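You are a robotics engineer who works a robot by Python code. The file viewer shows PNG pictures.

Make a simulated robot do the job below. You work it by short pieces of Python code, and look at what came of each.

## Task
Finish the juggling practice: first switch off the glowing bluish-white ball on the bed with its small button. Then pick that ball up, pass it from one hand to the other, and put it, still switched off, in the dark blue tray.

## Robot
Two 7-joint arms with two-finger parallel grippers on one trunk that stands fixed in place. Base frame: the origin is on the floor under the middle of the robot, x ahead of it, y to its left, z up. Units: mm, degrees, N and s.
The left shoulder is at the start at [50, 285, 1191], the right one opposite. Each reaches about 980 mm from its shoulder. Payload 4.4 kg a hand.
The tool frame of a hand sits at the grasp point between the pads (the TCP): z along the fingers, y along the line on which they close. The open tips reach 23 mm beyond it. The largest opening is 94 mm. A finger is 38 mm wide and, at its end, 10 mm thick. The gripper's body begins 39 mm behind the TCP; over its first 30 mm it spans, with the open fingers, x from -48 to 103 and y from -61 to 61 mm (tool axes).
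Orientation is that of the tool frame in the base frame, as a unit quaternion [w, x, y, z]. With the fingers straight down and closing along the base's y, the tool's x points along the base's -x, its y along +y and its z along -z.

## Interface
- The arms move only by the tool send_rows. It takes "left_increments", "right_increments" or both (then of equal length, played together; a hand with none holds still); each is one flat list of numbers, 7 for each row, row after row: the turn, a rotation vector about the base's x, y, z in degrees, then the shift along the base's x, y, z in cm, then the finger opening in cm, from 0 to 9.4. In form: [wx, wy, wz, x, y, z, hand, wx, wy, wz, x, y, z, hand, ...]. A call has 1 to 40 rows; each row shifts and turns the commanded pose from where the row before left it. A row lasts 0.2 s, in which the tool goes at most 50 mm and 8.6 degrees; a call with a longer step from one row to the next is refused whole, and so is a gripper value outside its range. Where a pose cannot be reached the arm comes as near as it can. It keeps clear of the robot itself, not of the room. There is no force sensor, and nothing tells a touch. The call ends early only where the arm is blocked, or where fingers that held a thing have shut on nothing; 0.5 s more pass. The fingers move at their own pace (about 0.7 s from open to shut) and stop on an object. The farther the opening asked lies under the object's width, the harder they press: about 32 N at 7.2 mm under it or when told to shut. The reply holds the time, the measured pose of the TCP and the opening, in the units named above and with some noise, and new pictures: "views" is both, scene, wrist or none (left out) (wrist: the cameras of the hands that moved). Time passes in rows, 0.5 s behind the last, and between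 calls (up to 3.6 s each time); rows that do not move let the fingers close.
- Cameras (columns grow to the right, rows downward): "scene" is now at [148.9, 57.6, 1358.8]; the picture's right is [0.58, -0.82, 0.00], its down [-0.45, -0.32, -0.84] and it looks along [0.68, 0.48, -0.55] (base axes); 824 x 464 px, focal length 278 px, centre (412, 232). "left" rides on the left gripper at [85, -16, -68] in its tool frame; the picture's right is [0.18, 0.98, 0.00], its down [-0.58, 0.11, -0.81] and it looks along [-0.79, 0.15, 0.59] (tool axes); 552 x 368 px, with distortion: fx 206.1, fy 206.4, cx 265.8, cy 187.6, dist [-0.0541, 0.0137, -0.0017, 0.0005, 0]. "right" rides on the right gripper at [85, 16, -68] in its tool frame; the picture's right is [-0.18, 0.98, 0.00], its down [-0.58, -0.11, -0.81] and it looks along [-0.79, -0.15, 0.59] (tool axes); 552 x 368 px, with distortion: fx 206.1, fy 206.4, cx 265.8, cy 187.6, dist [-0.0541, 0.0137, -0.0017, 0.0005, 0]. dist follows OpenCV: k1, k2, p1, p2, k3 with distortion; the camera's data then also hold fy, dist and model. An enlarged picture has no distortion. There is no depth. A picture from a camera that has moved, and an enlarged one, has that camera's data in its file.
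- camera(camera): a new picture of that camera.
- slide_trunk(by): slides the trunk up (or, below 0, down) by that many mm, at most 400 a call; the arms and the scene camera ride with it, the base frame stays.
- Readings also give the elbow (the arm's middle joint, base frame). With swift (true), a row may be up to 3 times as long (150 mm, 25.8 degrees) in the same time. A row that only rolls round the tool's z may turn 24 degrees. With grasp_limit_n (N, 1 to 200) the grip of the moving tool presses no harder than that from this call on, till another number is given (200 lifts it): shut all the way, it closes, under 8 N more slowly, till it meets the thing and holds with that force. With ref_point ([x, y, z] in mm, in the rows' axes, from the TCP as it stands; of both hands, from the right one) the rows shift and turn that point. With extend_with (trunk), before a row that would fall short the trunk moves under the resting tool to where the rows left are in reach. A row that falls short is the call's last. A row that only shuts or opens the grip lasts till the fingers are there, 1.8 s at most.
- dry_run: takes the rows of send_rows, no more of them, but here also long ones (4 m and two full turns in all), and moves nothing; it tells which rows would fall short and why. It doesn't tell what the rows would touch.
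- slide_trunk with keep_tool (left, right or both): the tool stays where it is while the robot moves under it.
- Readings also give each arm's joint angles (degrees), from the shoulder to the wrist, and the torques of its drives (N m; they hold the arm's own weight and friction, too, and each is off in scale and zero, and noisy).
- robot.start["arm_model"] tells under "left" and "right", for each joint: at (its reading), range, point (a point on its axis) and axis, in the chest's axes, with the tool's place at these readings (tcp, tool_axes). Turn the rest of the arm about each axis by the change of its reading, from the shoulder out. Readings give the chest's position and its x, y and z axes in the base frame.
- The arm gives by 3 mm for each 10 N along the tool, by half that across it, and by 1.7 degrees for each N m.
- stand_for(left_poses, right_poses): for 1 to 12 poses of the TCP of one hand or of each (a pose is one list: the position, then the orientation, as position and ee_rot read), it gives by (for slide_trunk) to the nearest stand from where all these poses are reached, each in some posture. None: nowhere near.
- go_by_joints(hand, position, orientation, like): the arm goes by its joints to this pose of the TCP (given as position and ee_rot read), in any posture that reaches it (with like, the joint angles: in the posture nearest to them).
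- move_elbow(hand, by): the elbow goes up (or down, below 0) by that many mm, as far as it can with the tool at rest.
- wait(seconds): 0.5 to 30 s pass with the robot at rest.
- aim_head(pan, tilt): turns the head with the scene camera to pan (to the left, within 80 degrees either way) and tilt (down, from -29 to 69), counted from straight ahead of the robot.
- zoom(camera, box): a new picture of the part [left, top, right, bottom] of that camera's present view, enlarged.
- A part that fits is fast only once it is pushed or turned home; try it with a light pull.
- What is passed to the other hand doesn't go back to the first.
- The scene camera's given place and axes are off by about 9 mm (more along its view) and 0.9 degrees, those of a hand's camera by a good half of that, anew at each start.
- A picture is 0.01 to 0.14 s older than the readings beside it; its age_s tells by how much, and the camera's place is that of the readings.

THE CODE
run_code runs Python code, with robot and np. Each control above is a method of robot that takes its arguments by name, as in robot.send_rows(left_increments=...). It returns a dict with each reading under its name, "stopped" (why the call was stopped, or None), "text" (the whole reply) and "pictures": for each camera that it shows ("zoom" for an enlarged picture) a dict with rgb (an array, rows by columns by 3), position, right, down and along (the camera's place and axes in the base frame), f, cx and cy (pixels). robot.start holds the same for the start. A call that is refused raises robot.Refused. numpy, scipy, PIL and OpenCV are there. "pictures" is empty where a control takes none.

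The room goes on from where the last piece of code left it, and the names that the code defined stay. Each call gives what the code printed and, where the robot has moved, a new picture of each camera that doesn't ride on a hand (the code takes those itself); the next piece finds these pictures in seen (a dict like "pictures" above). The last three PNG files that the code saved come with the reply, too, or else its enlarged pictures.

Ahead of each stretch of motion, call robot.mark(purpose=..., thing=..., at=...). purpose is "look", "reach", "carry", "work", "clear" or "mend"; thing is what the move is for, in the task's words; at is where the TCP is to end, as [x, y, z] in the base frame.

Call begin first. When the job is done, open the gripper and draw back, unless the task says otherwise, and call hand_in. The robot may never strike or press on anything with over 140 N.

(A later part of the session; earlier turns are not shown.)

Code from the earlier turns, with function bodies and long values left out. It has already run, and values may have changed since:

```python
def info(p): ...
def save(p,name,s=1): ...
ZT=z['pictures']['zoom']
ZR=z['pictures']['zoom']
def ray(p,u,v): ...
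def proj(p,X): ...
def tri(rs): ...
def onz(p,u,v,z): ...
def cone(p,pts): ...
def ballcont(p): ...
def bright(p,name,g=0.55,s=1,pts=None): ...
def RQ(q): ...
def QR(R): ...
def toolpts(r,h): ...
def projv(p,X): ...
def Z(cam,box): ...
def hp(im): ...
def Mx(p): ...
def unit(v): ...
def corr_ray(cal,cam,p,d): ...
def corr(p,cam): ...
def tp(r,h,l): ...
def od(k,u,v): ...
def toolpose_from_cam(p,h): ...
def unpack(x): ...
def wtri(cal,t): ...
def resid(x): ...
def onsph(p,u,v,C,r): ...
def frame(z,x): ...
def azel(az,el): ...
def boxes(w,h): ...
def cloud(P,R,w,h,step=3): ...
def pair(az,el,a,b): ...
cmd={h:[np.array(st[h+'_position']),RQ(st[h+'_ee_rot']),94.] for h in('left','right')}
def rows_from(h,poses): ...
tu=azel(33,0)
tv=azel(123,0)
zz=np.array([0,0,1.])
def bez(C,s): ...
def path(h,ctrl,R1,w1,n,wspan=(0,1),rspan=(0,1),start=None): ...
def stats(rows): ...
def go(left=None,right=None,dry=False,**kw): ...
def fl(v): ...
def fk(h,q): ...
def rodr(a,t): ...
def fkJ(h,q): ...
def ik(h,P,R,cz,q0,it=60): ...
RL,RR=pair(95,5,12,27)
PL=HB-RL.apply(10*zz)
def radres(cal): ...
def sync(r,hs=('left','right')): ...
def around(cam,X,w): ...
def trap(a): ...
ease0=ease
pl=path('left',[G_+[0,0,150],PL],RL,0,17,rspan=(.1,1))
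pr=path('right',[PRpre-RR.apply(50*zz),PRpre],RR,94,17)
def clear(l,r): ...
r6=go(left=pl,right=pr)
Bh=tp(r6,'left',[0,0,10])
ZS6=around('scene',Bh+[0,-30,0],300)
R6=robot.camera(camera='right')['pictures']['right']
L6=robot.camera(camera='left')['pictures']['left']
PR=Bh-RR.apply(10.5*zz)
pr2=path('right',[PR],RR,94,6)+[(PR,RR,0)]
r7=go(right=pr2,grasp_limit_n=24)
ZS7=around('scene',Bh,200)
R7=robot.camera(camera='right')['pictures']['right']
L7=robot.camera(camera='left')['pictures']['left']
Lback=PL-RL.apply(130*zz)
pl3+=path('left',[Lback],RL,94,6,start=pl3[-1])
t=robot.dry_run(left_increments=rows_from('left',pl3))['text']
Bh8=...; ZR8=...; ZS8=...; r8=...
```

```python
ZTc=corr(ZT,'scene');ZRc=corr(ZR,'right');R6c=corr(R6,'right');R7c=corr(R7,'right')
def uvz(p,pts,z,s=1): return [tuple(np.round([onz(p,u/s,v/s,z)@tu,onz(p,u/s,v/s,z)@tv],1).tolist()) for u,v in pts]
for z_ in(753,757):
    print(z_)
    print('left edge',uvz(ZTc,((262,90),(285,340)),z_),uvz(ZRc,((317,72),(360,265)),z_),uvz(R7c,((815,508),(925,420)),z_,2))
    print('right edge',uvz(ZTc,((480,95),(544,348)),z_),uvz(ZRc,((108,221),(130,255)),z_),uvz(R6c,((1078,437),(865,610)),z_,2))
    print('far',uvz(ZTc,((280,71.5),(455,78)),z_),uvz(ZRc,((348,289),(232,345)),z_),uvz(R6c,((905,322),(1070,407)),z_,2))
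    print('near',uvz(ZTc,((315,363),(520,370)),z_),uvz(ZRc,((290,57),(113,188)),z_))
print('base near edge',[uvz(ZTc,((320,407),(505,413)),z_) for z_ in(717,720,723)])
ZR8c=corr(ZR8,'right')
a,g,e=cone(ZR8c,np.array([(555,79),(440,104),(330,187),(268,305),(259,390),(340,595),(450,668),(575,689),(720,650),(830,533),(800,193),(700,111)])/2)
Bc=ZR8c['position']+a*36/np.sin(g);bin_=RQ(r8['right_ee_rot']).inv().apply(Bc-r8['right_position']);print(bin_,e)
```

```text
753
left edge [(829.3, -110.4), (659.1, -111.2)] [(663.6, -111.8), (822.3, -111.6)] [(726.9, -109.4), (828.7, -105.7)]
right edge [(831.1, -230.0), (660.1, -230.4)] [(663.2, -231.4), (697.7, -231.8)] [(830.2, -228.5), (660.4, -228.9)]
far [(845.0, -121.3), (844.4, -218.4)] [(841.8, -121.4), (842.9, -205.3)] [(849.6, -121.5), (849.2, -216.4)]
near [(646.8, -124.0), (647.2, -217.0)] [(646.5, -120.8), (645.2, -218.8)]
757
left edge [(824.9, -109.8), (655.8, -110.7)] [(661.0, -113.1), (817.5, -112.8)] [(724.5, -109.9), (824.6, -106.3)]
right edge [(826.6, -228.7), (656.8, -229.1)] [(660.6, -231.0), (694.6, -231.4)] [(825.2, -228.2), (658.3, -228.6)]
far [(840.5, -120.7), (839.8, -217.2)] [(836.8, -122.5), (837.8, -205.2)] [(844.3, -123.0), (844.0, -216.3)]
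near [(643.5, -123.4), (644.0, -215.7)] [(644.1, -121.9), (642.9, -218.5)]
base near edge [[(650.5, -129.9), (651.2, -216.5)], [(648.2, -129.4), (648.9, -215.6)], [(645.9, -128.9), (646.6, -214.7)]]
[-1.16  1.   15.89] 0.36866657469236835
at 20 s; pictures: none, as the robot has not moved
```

```python
def ballfrom(p,cam,r,h,pts,s):
    pc=corr(p,cam);a,g,e=cone(pc,np.array(pts)/s);X=pc['position']+a*36/np.sin(g)
    return X,RQ(r[h+'_ee_rot']).inv().apply(X-r[h+'_position']),e
print(ballfrom(L6,'left',r6,'left',[(520,197),(450,212),(400,260),(379,330),(400,412),(450,458),(600,453),(645,390),(657,330),(635,262),(580,212)],2))
print(ballfrom(R6,'right',r6,'right',[(417,170),(432,222),(470,255),(515,264),(560,250),(594,207),(603,160),(590,110)],2))
print(ballfrom(ZS8,'scene',r8,'right',[(615,227),(560,242),(512,290),(497,345),(508,395),(680,243),(722,283),(741,345)],1.5))
def fing(r,h):
    w=r[h+'_width']/2;return [tp(r,h,[x,s*(w+t),z_]) for x in(-19,19) for s in(-1,1) for t,z_ in((0,23),(10,23),(14,3))]
ZL8=Z('left',[150,0,390,160])
bright(corr(ZS8,'scene'),'b.png',.7,1.5,pts=[Bh8]+fing(r8,'right'));bright(ZR8c,'a.png',.7,2,pts=[Bh8]+fing(r8,'right'));bright(corr(ZL8,'left'),'c.png',.7,2,pts=[Bh8]+fing(r8,'right'))
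```

```text
(array([532.55, 271.71, 924.27]), array([-2.34,  0.04, 13.93]), np.float64(0.2953241179838136))
(array([528.99, 278.35, 926.08]), array([ 1.93, -1.09, 96.26]), np.float64(0.3725422298690935))
(array([533.91, 279.32, 922.82]), array([-2.99,  5.24, 14.01]), np.float64(0.3038264534460478))
at 20 s; pictures: b.png, a.png, c.png
```

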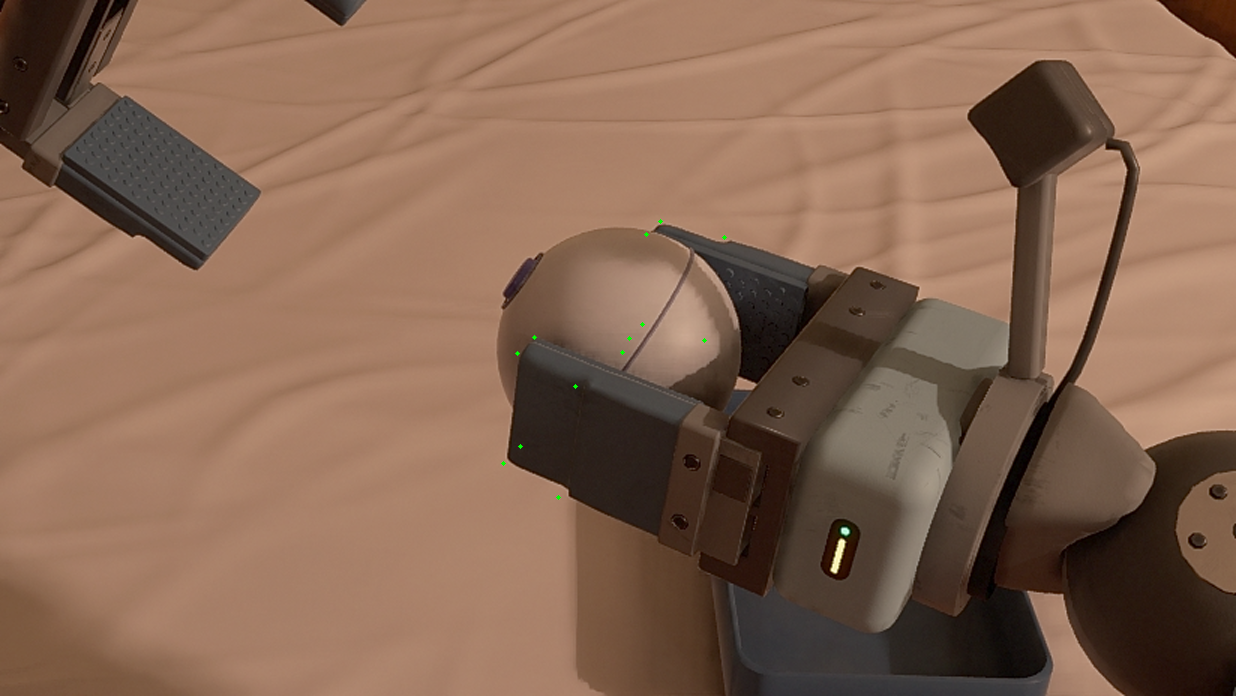

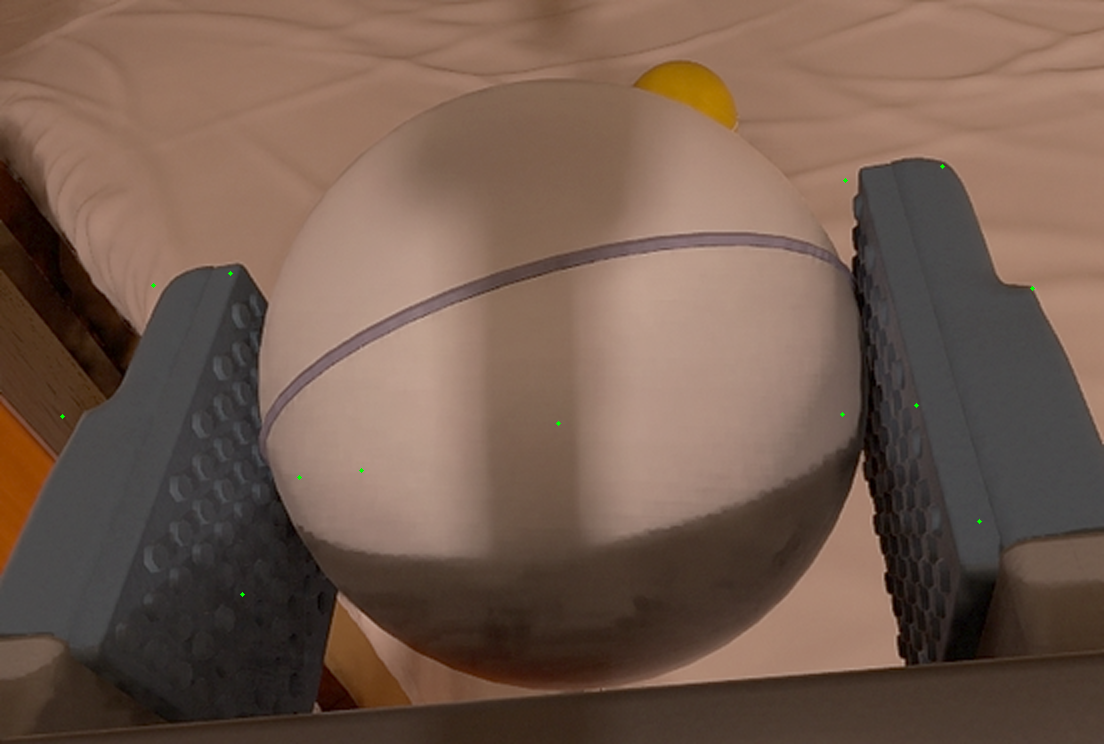

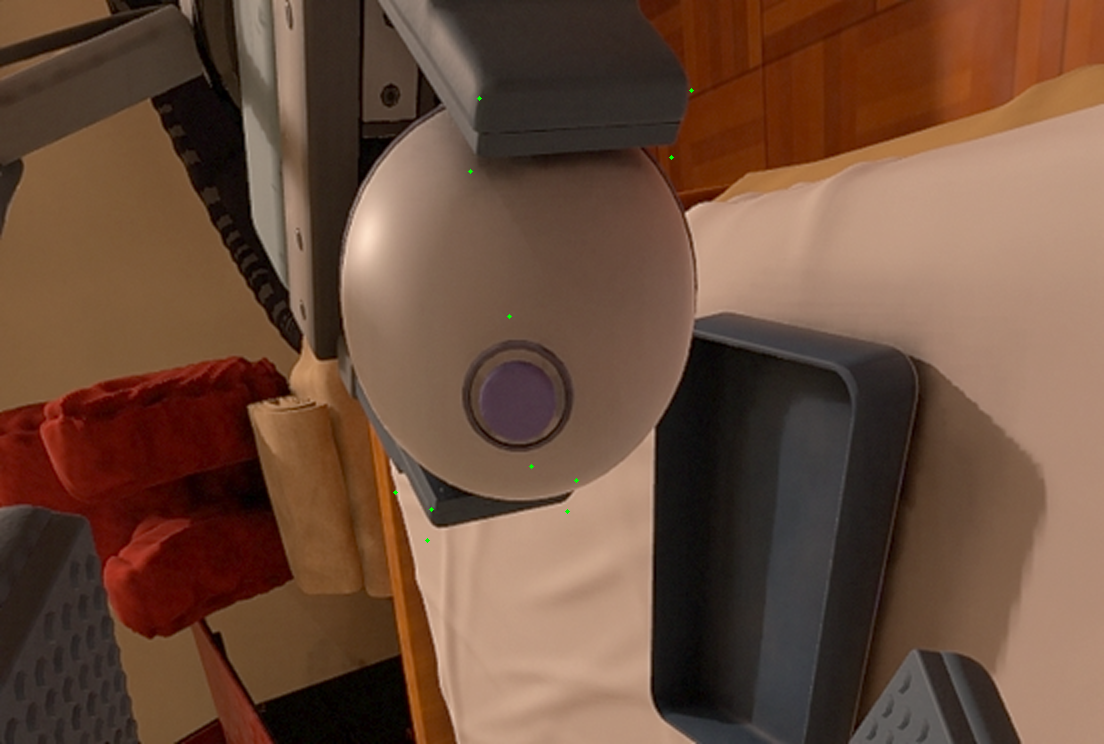

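```python
bin_=np.array([.5,0,11.5]);RP=frame(azel(33,-52),[0,0,1])
PB=tu*738+tv*-170.5+[0,0,759];PP=PB-RP.apply(bin_)
cmd['right'][0]=np.array(r8['right_position'])
ease=trap(.22);pr4=path('right',[PP+[0,0,165],PP+[0,0,45]],RP,0,13);ease=ease0
pr5=path('right',[PP],RP,0,4,start=pr4[-1])
pr6=path('right',[PP-RP.apply(70*zz),PP-RP.apply(90*zz)+[0,0,70]],RP,0,6,start=pr5[-1])
print(stats(rows_from('right',pr4)))
t=robot.dry_run(right_increments=rows_from('right',pr4+pr5+pr6))['text'];print(t)
if 'every row' in t and stats(rows_from('right',pr4))[1]<8.6:
    robot.mark(purpose='carry',thing='the switched-off ball, to the dark blue tray',at=fl(PP))
    r9=go(right=pr4)
    Bh9=tp(r9,'right',bin_)
    rim=[tu*u+tv*v+[0,0,755] for u in(660,700,740,780,825) for v in(-111,-230)]+[tu*u+tv*v+[0,0,755] for u in(645,842) for v in(-125,-170,-215)]
    ZS9=around('scene',Bh9+[0,0,-15],150);bright(corr(ZS9,'scene'),'b.png',.6,1.5,pts=[Bh9]+rim+fing(r9,'right'))
    R9=robot.camera(camera='right')['pictures']['right'];bright(corr(R9,'right'),'a.png',.7,2,pts=[Bh9]+rim)
    ZL9=around('left',Bh9+[0,0,-30],170);bright(corr(ZL9,'left'),'c.png',.6,2,pts=[Bh9]+rim)
```

```text
(13, np.float64(8.1), np.float64(23.6))
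every row is in reach
right (13, np.float64(8.1), np.float64(23.6))
right err [0.87 0.02 1.45] [0.07 0.28 0.11]
None
t: 23.6
left_position: [490.5, 387.7, 998.0]
left_ee_rot: [0.112, -0.09, 0.868, -0.475]
left_width: 94.2
left_joint angles: [-28.4, 95.8, 34.3, 117.1, 142.2, -51.6, 26.6]
left_joint torques: [17.11, 17.26, 9.35, -0.66, 0.98, 0.28, -0.3]
left_elbow: [89.4, 702.7, 1059.8]
right_position: [706.4, 254.9, 814.2]
right_ee_rot: [-0.094, 0.907, 0.269, 0.31]
right_width: 71.0
right_joint angles: [80.5, -14.8, -87.3, 51.8, -123.8, 57.5, 40.8]
right_joint torques: [31.22, -5.38, 7.59, -0.07, -0.88, -0.55, 0.04]
right_elbow: [445.4, -159.1, 955.4]
right joints allow a turn about the tool's z of: [140.0, -220.0]
trunk travel left (down, up): [-101.0, 463.0]
chest position: [-0.2, -0.6, 1022.2]
chest axes: [[1.0, 0.0, -0.0001], [0.0, 1.0, -0.0002], [0.0001, 0.0002, 1.0]]
head pan, tilt: [35.2, 33.2]
at 24 s; pictures: scene, b.png, a.png, c.png
```

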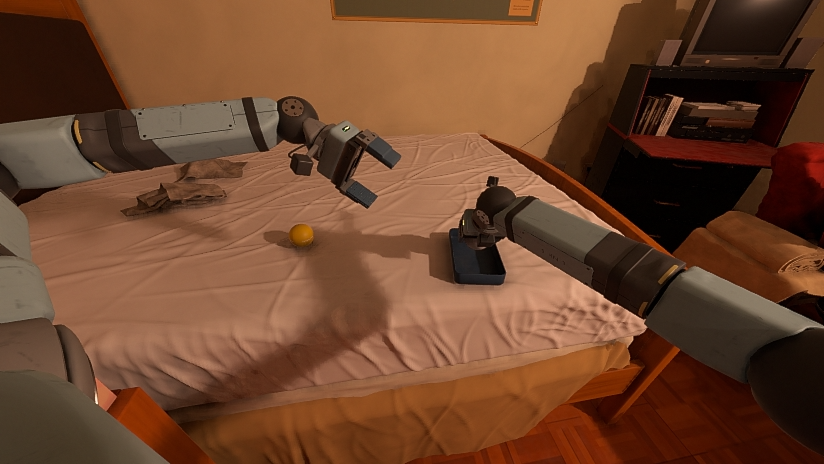

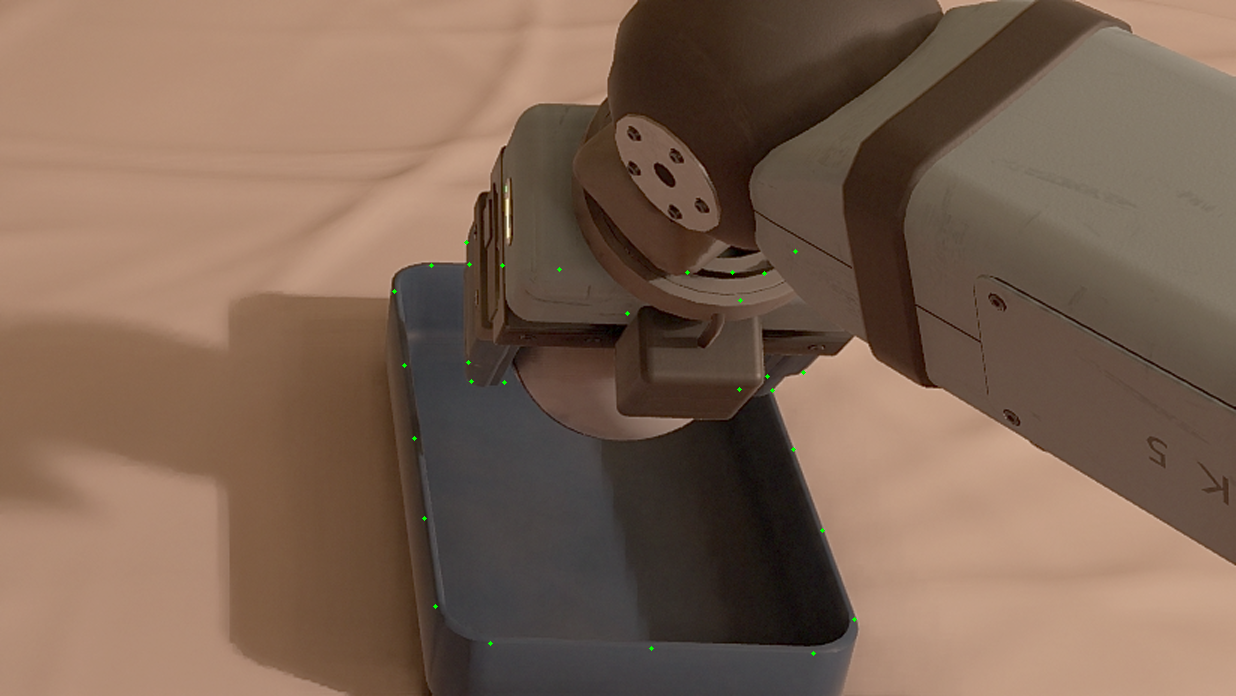

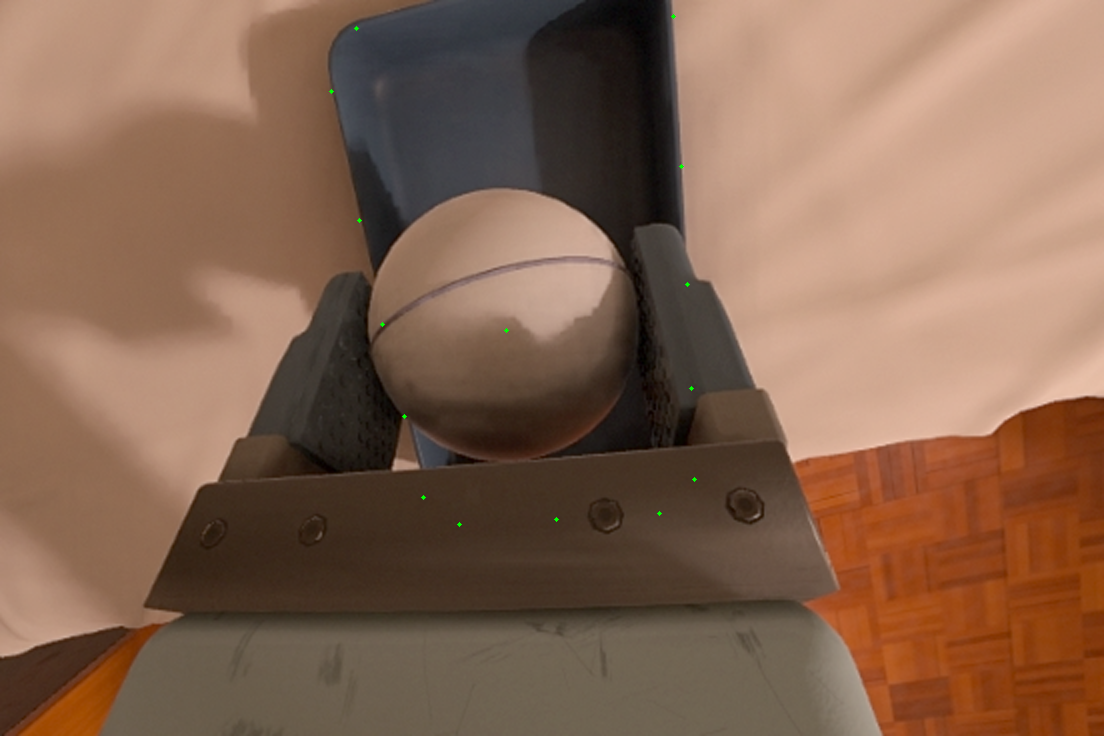

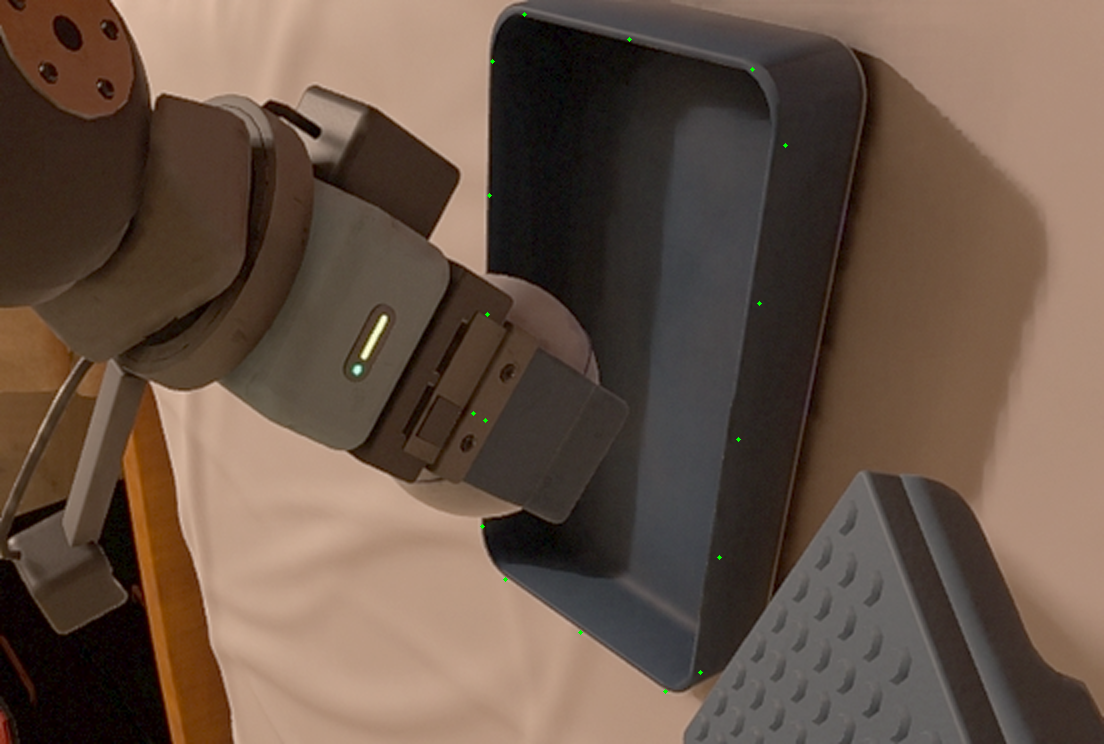

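```python
cmd['right'][0]=cmd['right'][0]+np.array([.6,0,1.0])
PP2=PP-tv*.8
pr5=[(PP2+[0,0,d],RP,0) for d in(36,20,8,2.5,0)]
robot.mark(purpose='carry',thing='the switched-off ball, into the dark blue tray',at=fl(PP2))
r10=go(right=pr5)
Bh10=tp(r10,'right',bin_);print(Bh10,Bh10@tv)
ZS10=around('scene',Bh10+[0,0,-15],150);bright(corr(ZS10,'scene'),'b.png',.5,1.5)
R10=robot.camera(camera='right')['pictures']['right'];bright(corr(R10,'right'),'a.png',.7,2,pts=[Bh10]+rim)
ZL10=around('left',Bh10,170);bright(corr(ZL10,'left'),'c.png',.5,2)
```

```text
right (5, np.float64(0.0), np.float64(16.0))
right err [-0.27  0.19  3.45] [ 0.32 -0.17  0.17]
None
t: 24.7
left_position: [489.8, 387.1, 999.5]
left_ee_rot: [0.113, -0.088, 0.868, -0.475]
left_width: 94.2
left_joint angles: [-28.4, 95.8, 34.3, 117.1, 142.3, -51.6, 26.5]
left_joint torques: [16.37, 17.09, 8.85, -0.45, 0.93, 0.35, -0.32]
left_elbow: [89.4, 702.7, 1059.8]
right_position: [705.7, 254.4, 771.2]
right_ee_rot: [-0.095, 0.905, 0.269, 0.314]
right_width: 71.0
right_joint angles: [77.4, -15.2, -89.3, 50.0, -126.0, 54.2, 41.3]
right_joint torques: [24.14, -6.71, 4.57, -0.11, -0.07, 0.15, 0.04]
right_elbow: [441.2, -157.1, 937.7]
right joints allow a turn about the tool's z of: [140.0, -220.0]
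trunk travel left (down, up): [-101.0, 463.0]
chest position: [-0.4, -0.4, 1020.4]
chest axes: [[1.0, 0.0, 0.0009], [0.0, 1.0, 0.0004], [-0.0009, -0.0004, 1.0]]
head pan, tilt: [35.2, 33.2]
[711.98 258.54 762.49] -170.9455965174656
at 25 s; pictures: scene, b.png, a.png, c.png
```

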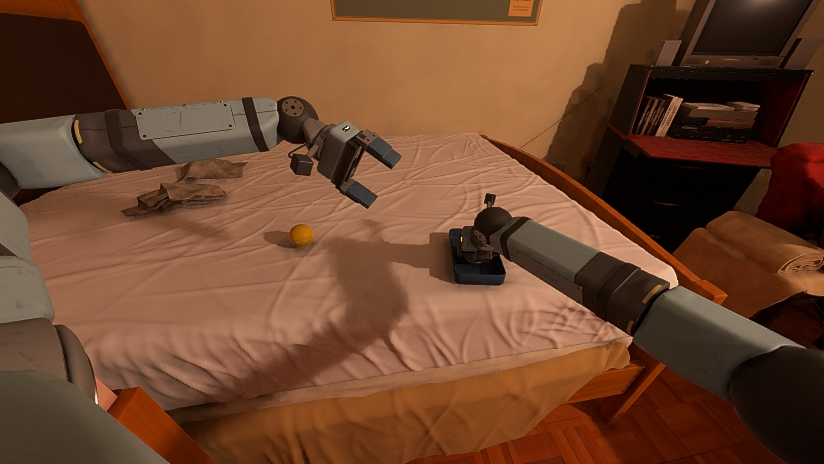

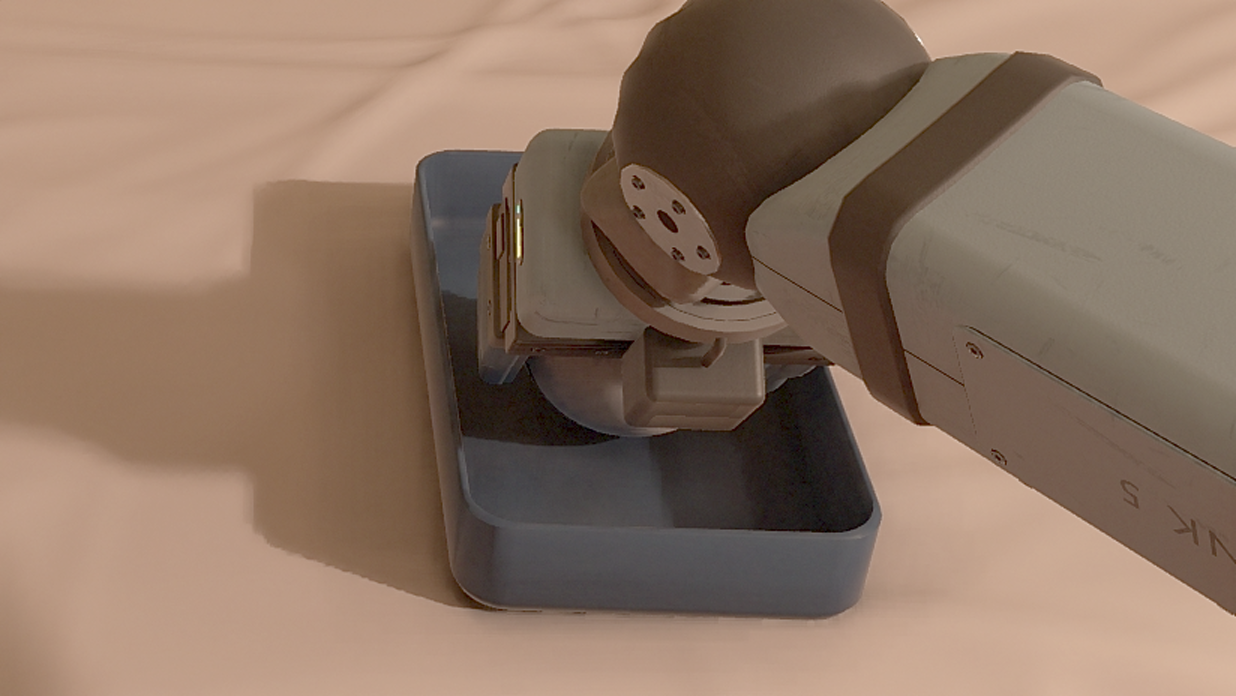

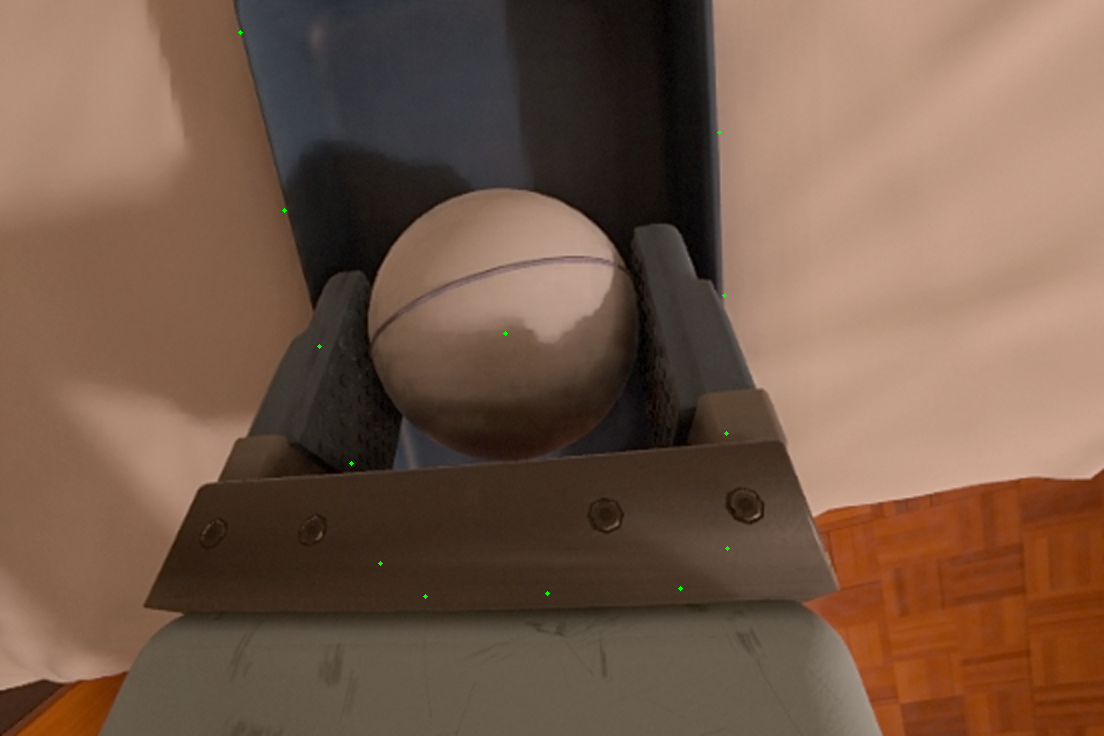

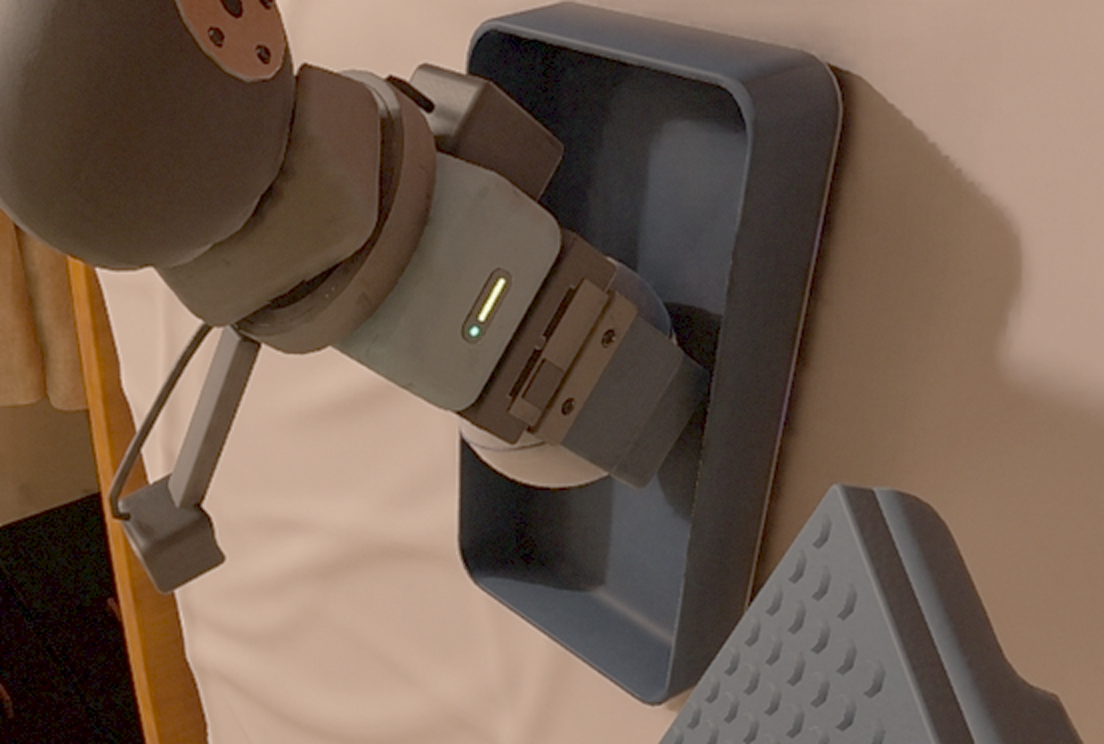

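```python
P1=PP2+[0,0,2.2]
Rend=P1-RP.apply(90*zz)+[0,0,70]-tv*35
pr6=[(P1,RP,0),(P1,RP,81)]
pr6+=path('right',[P1-RP.apply(45*zz)+[0,0,10],P1-RP.apply(70*zz)+[0,0,40],Rend],RP,94,8,start=pr6[-1],wspan=(.3,.6))
t=robot.dry_run(right_increments=rows_from('right',pr6))['text'];print(t)
print([round(float((p[0]-P1)@tv),1) for p in pr6],[round(float(np.linalg.norm(p[0]-P1))) for p in pr6])
if 'every row' in t:
    robot.mark(purpose='clear',thing='the switched-off ball in the dark blue tray',at=fl(Rend))
    r11=go(right=pr6)
    ZS11=around('scene',Bh10+[0,0,-15],150);bright(corr(ZS11,'scene'),'b.png',.8,1.5,pts=[Bh10]+rim)
    R11=robot.camera(camera='right')['pictures']['right'];bright(corr(R11,'right'),'a.png',.8,2,pts=[Bh10])
    ZL11=around('left',Bh10,170);bright(corr(ZL11,'left'),'c.png',.7,2,pts=[Bh10])
```

```text
every row is in reach
[0.0, 0.0, -0.0, -0.1, -1.1, -4.6, -11.8, -21.8, -31.1, -35.0] [0, 0, 7, 25, 50, 79, 108, 132, 149, 155]
right (10, np.float64(0.0), np.float64(29.2))
right err [-0.76 -0.88  0.22] [-0.01 -0.08 -0.09]
None
t: 27.4
left_position: [490.2, 386.5, 998.3]
left_ee_rot: [0.112, -0.089, 0.868, -0.476]
left_width: 94.2
left_joint angles: [-28.3, 95.8, 34.4, 117.0, 142.3, -51.7, 26.7]
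left_joint torques: [17.22, 17.64, 9.58, -0.69, 0.93, 0.33, -0.25]
left_elbow: [91.3, 701.0, 1057.4]
right_position: [677.8, 193.8, 911.1]
right_ee_rot: [-0.092, 0.907, 0.268, 0.313]
right_width: 93.9
right_joint angles: [87.9, -3.5, -84.5, 71.0, -120.2, 66.5, 45.8]
right_joint torques: [30.17, -2.87, 8.85, -0.93, -0.8, -0.17, 0.04]
right_elbow: [467.8, -237.8, 1006.6]
right joints allow a turn about the tool's z of: [150.0, -220.0]
trunk travel left (down, up): [-101.0, 463.0]
chest position: [0.6, -0.8, 1020.9]
chest axes: [[1.0, 0.0, 0.0], [0.0, 1.0, 0.0], [0.0, 0.0, 1.0]]
head pan, tilt: [35.2, 33.2]
at 27 s; pictures: scene, b.png, a.png, c.png
```

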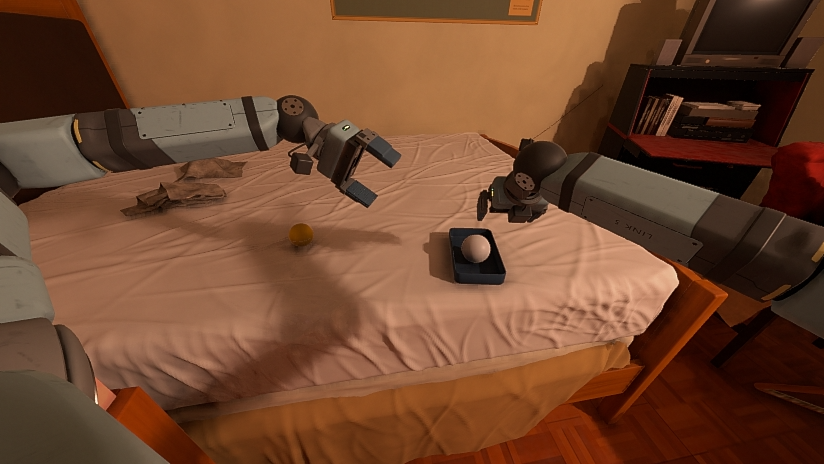

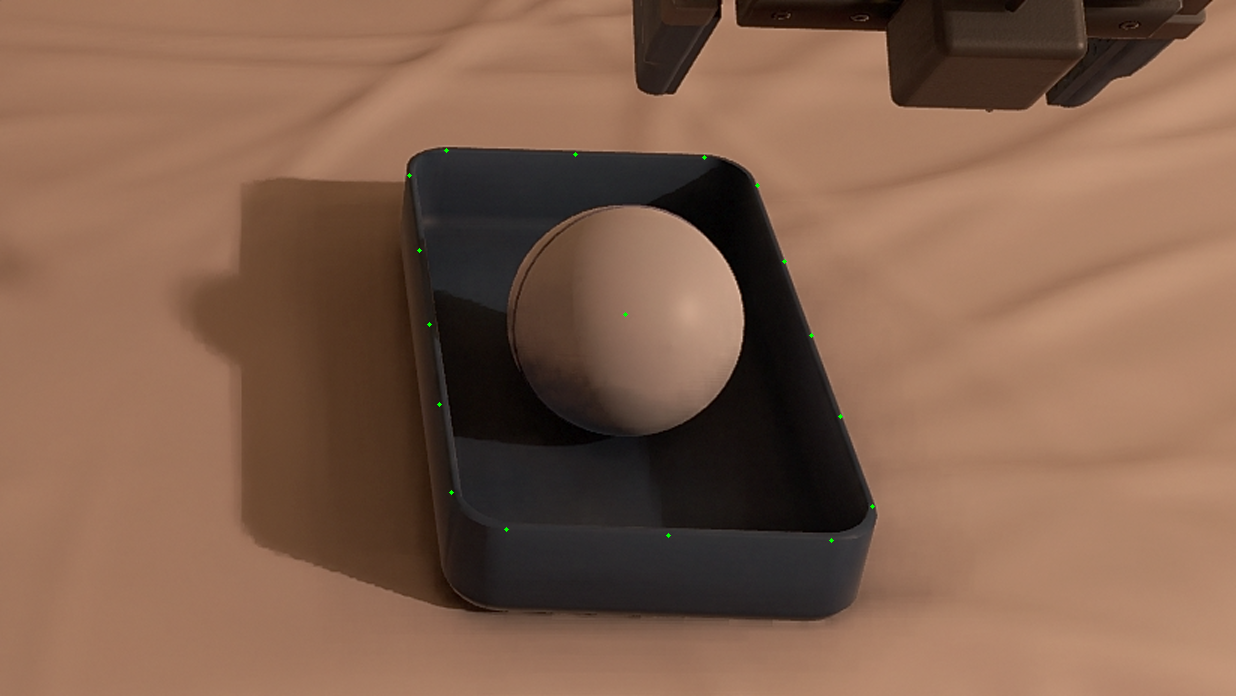

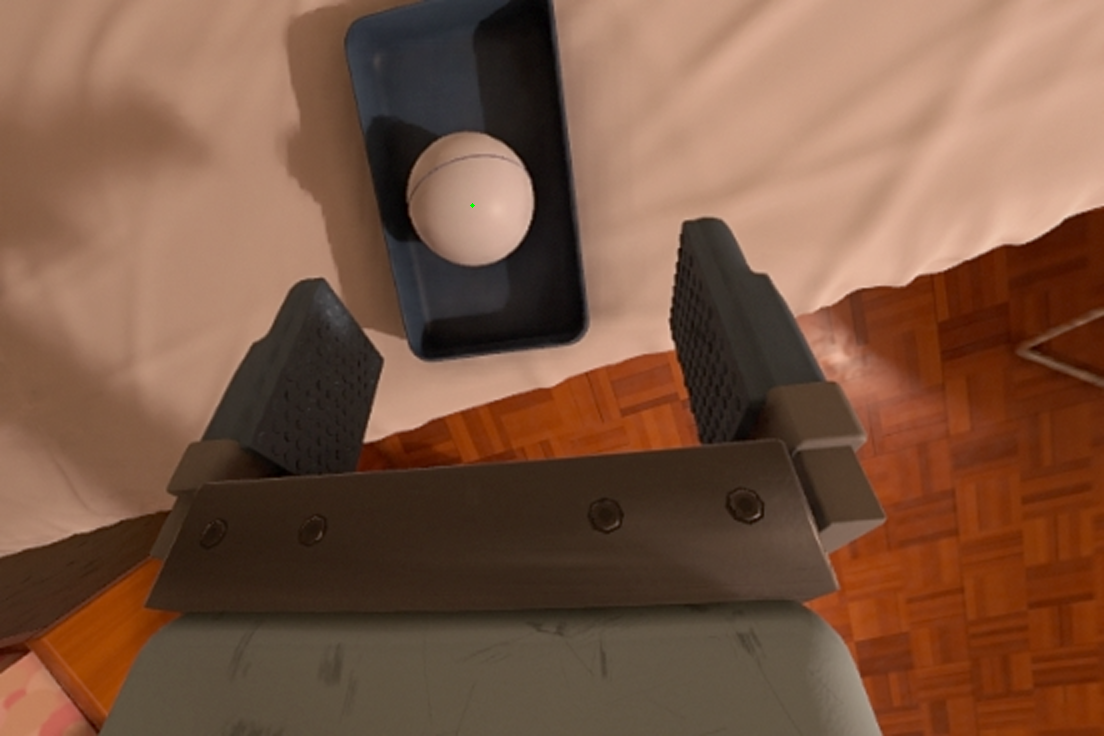

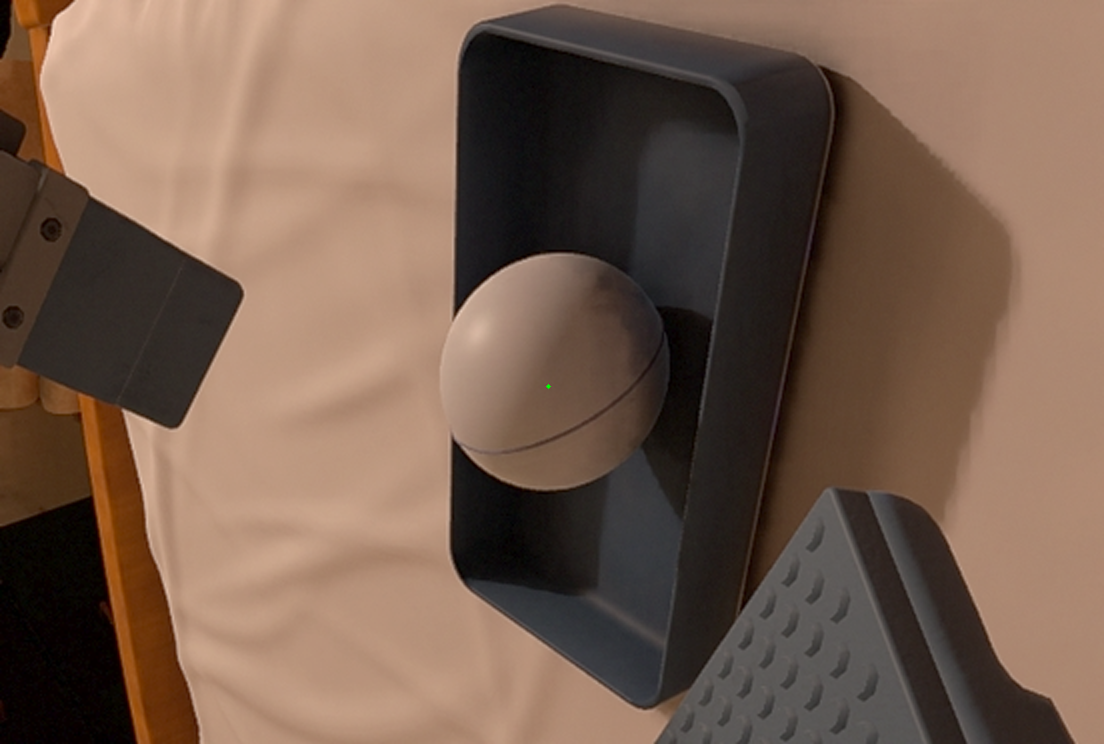

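Request:
hand_in()

```text
Handed in.
```

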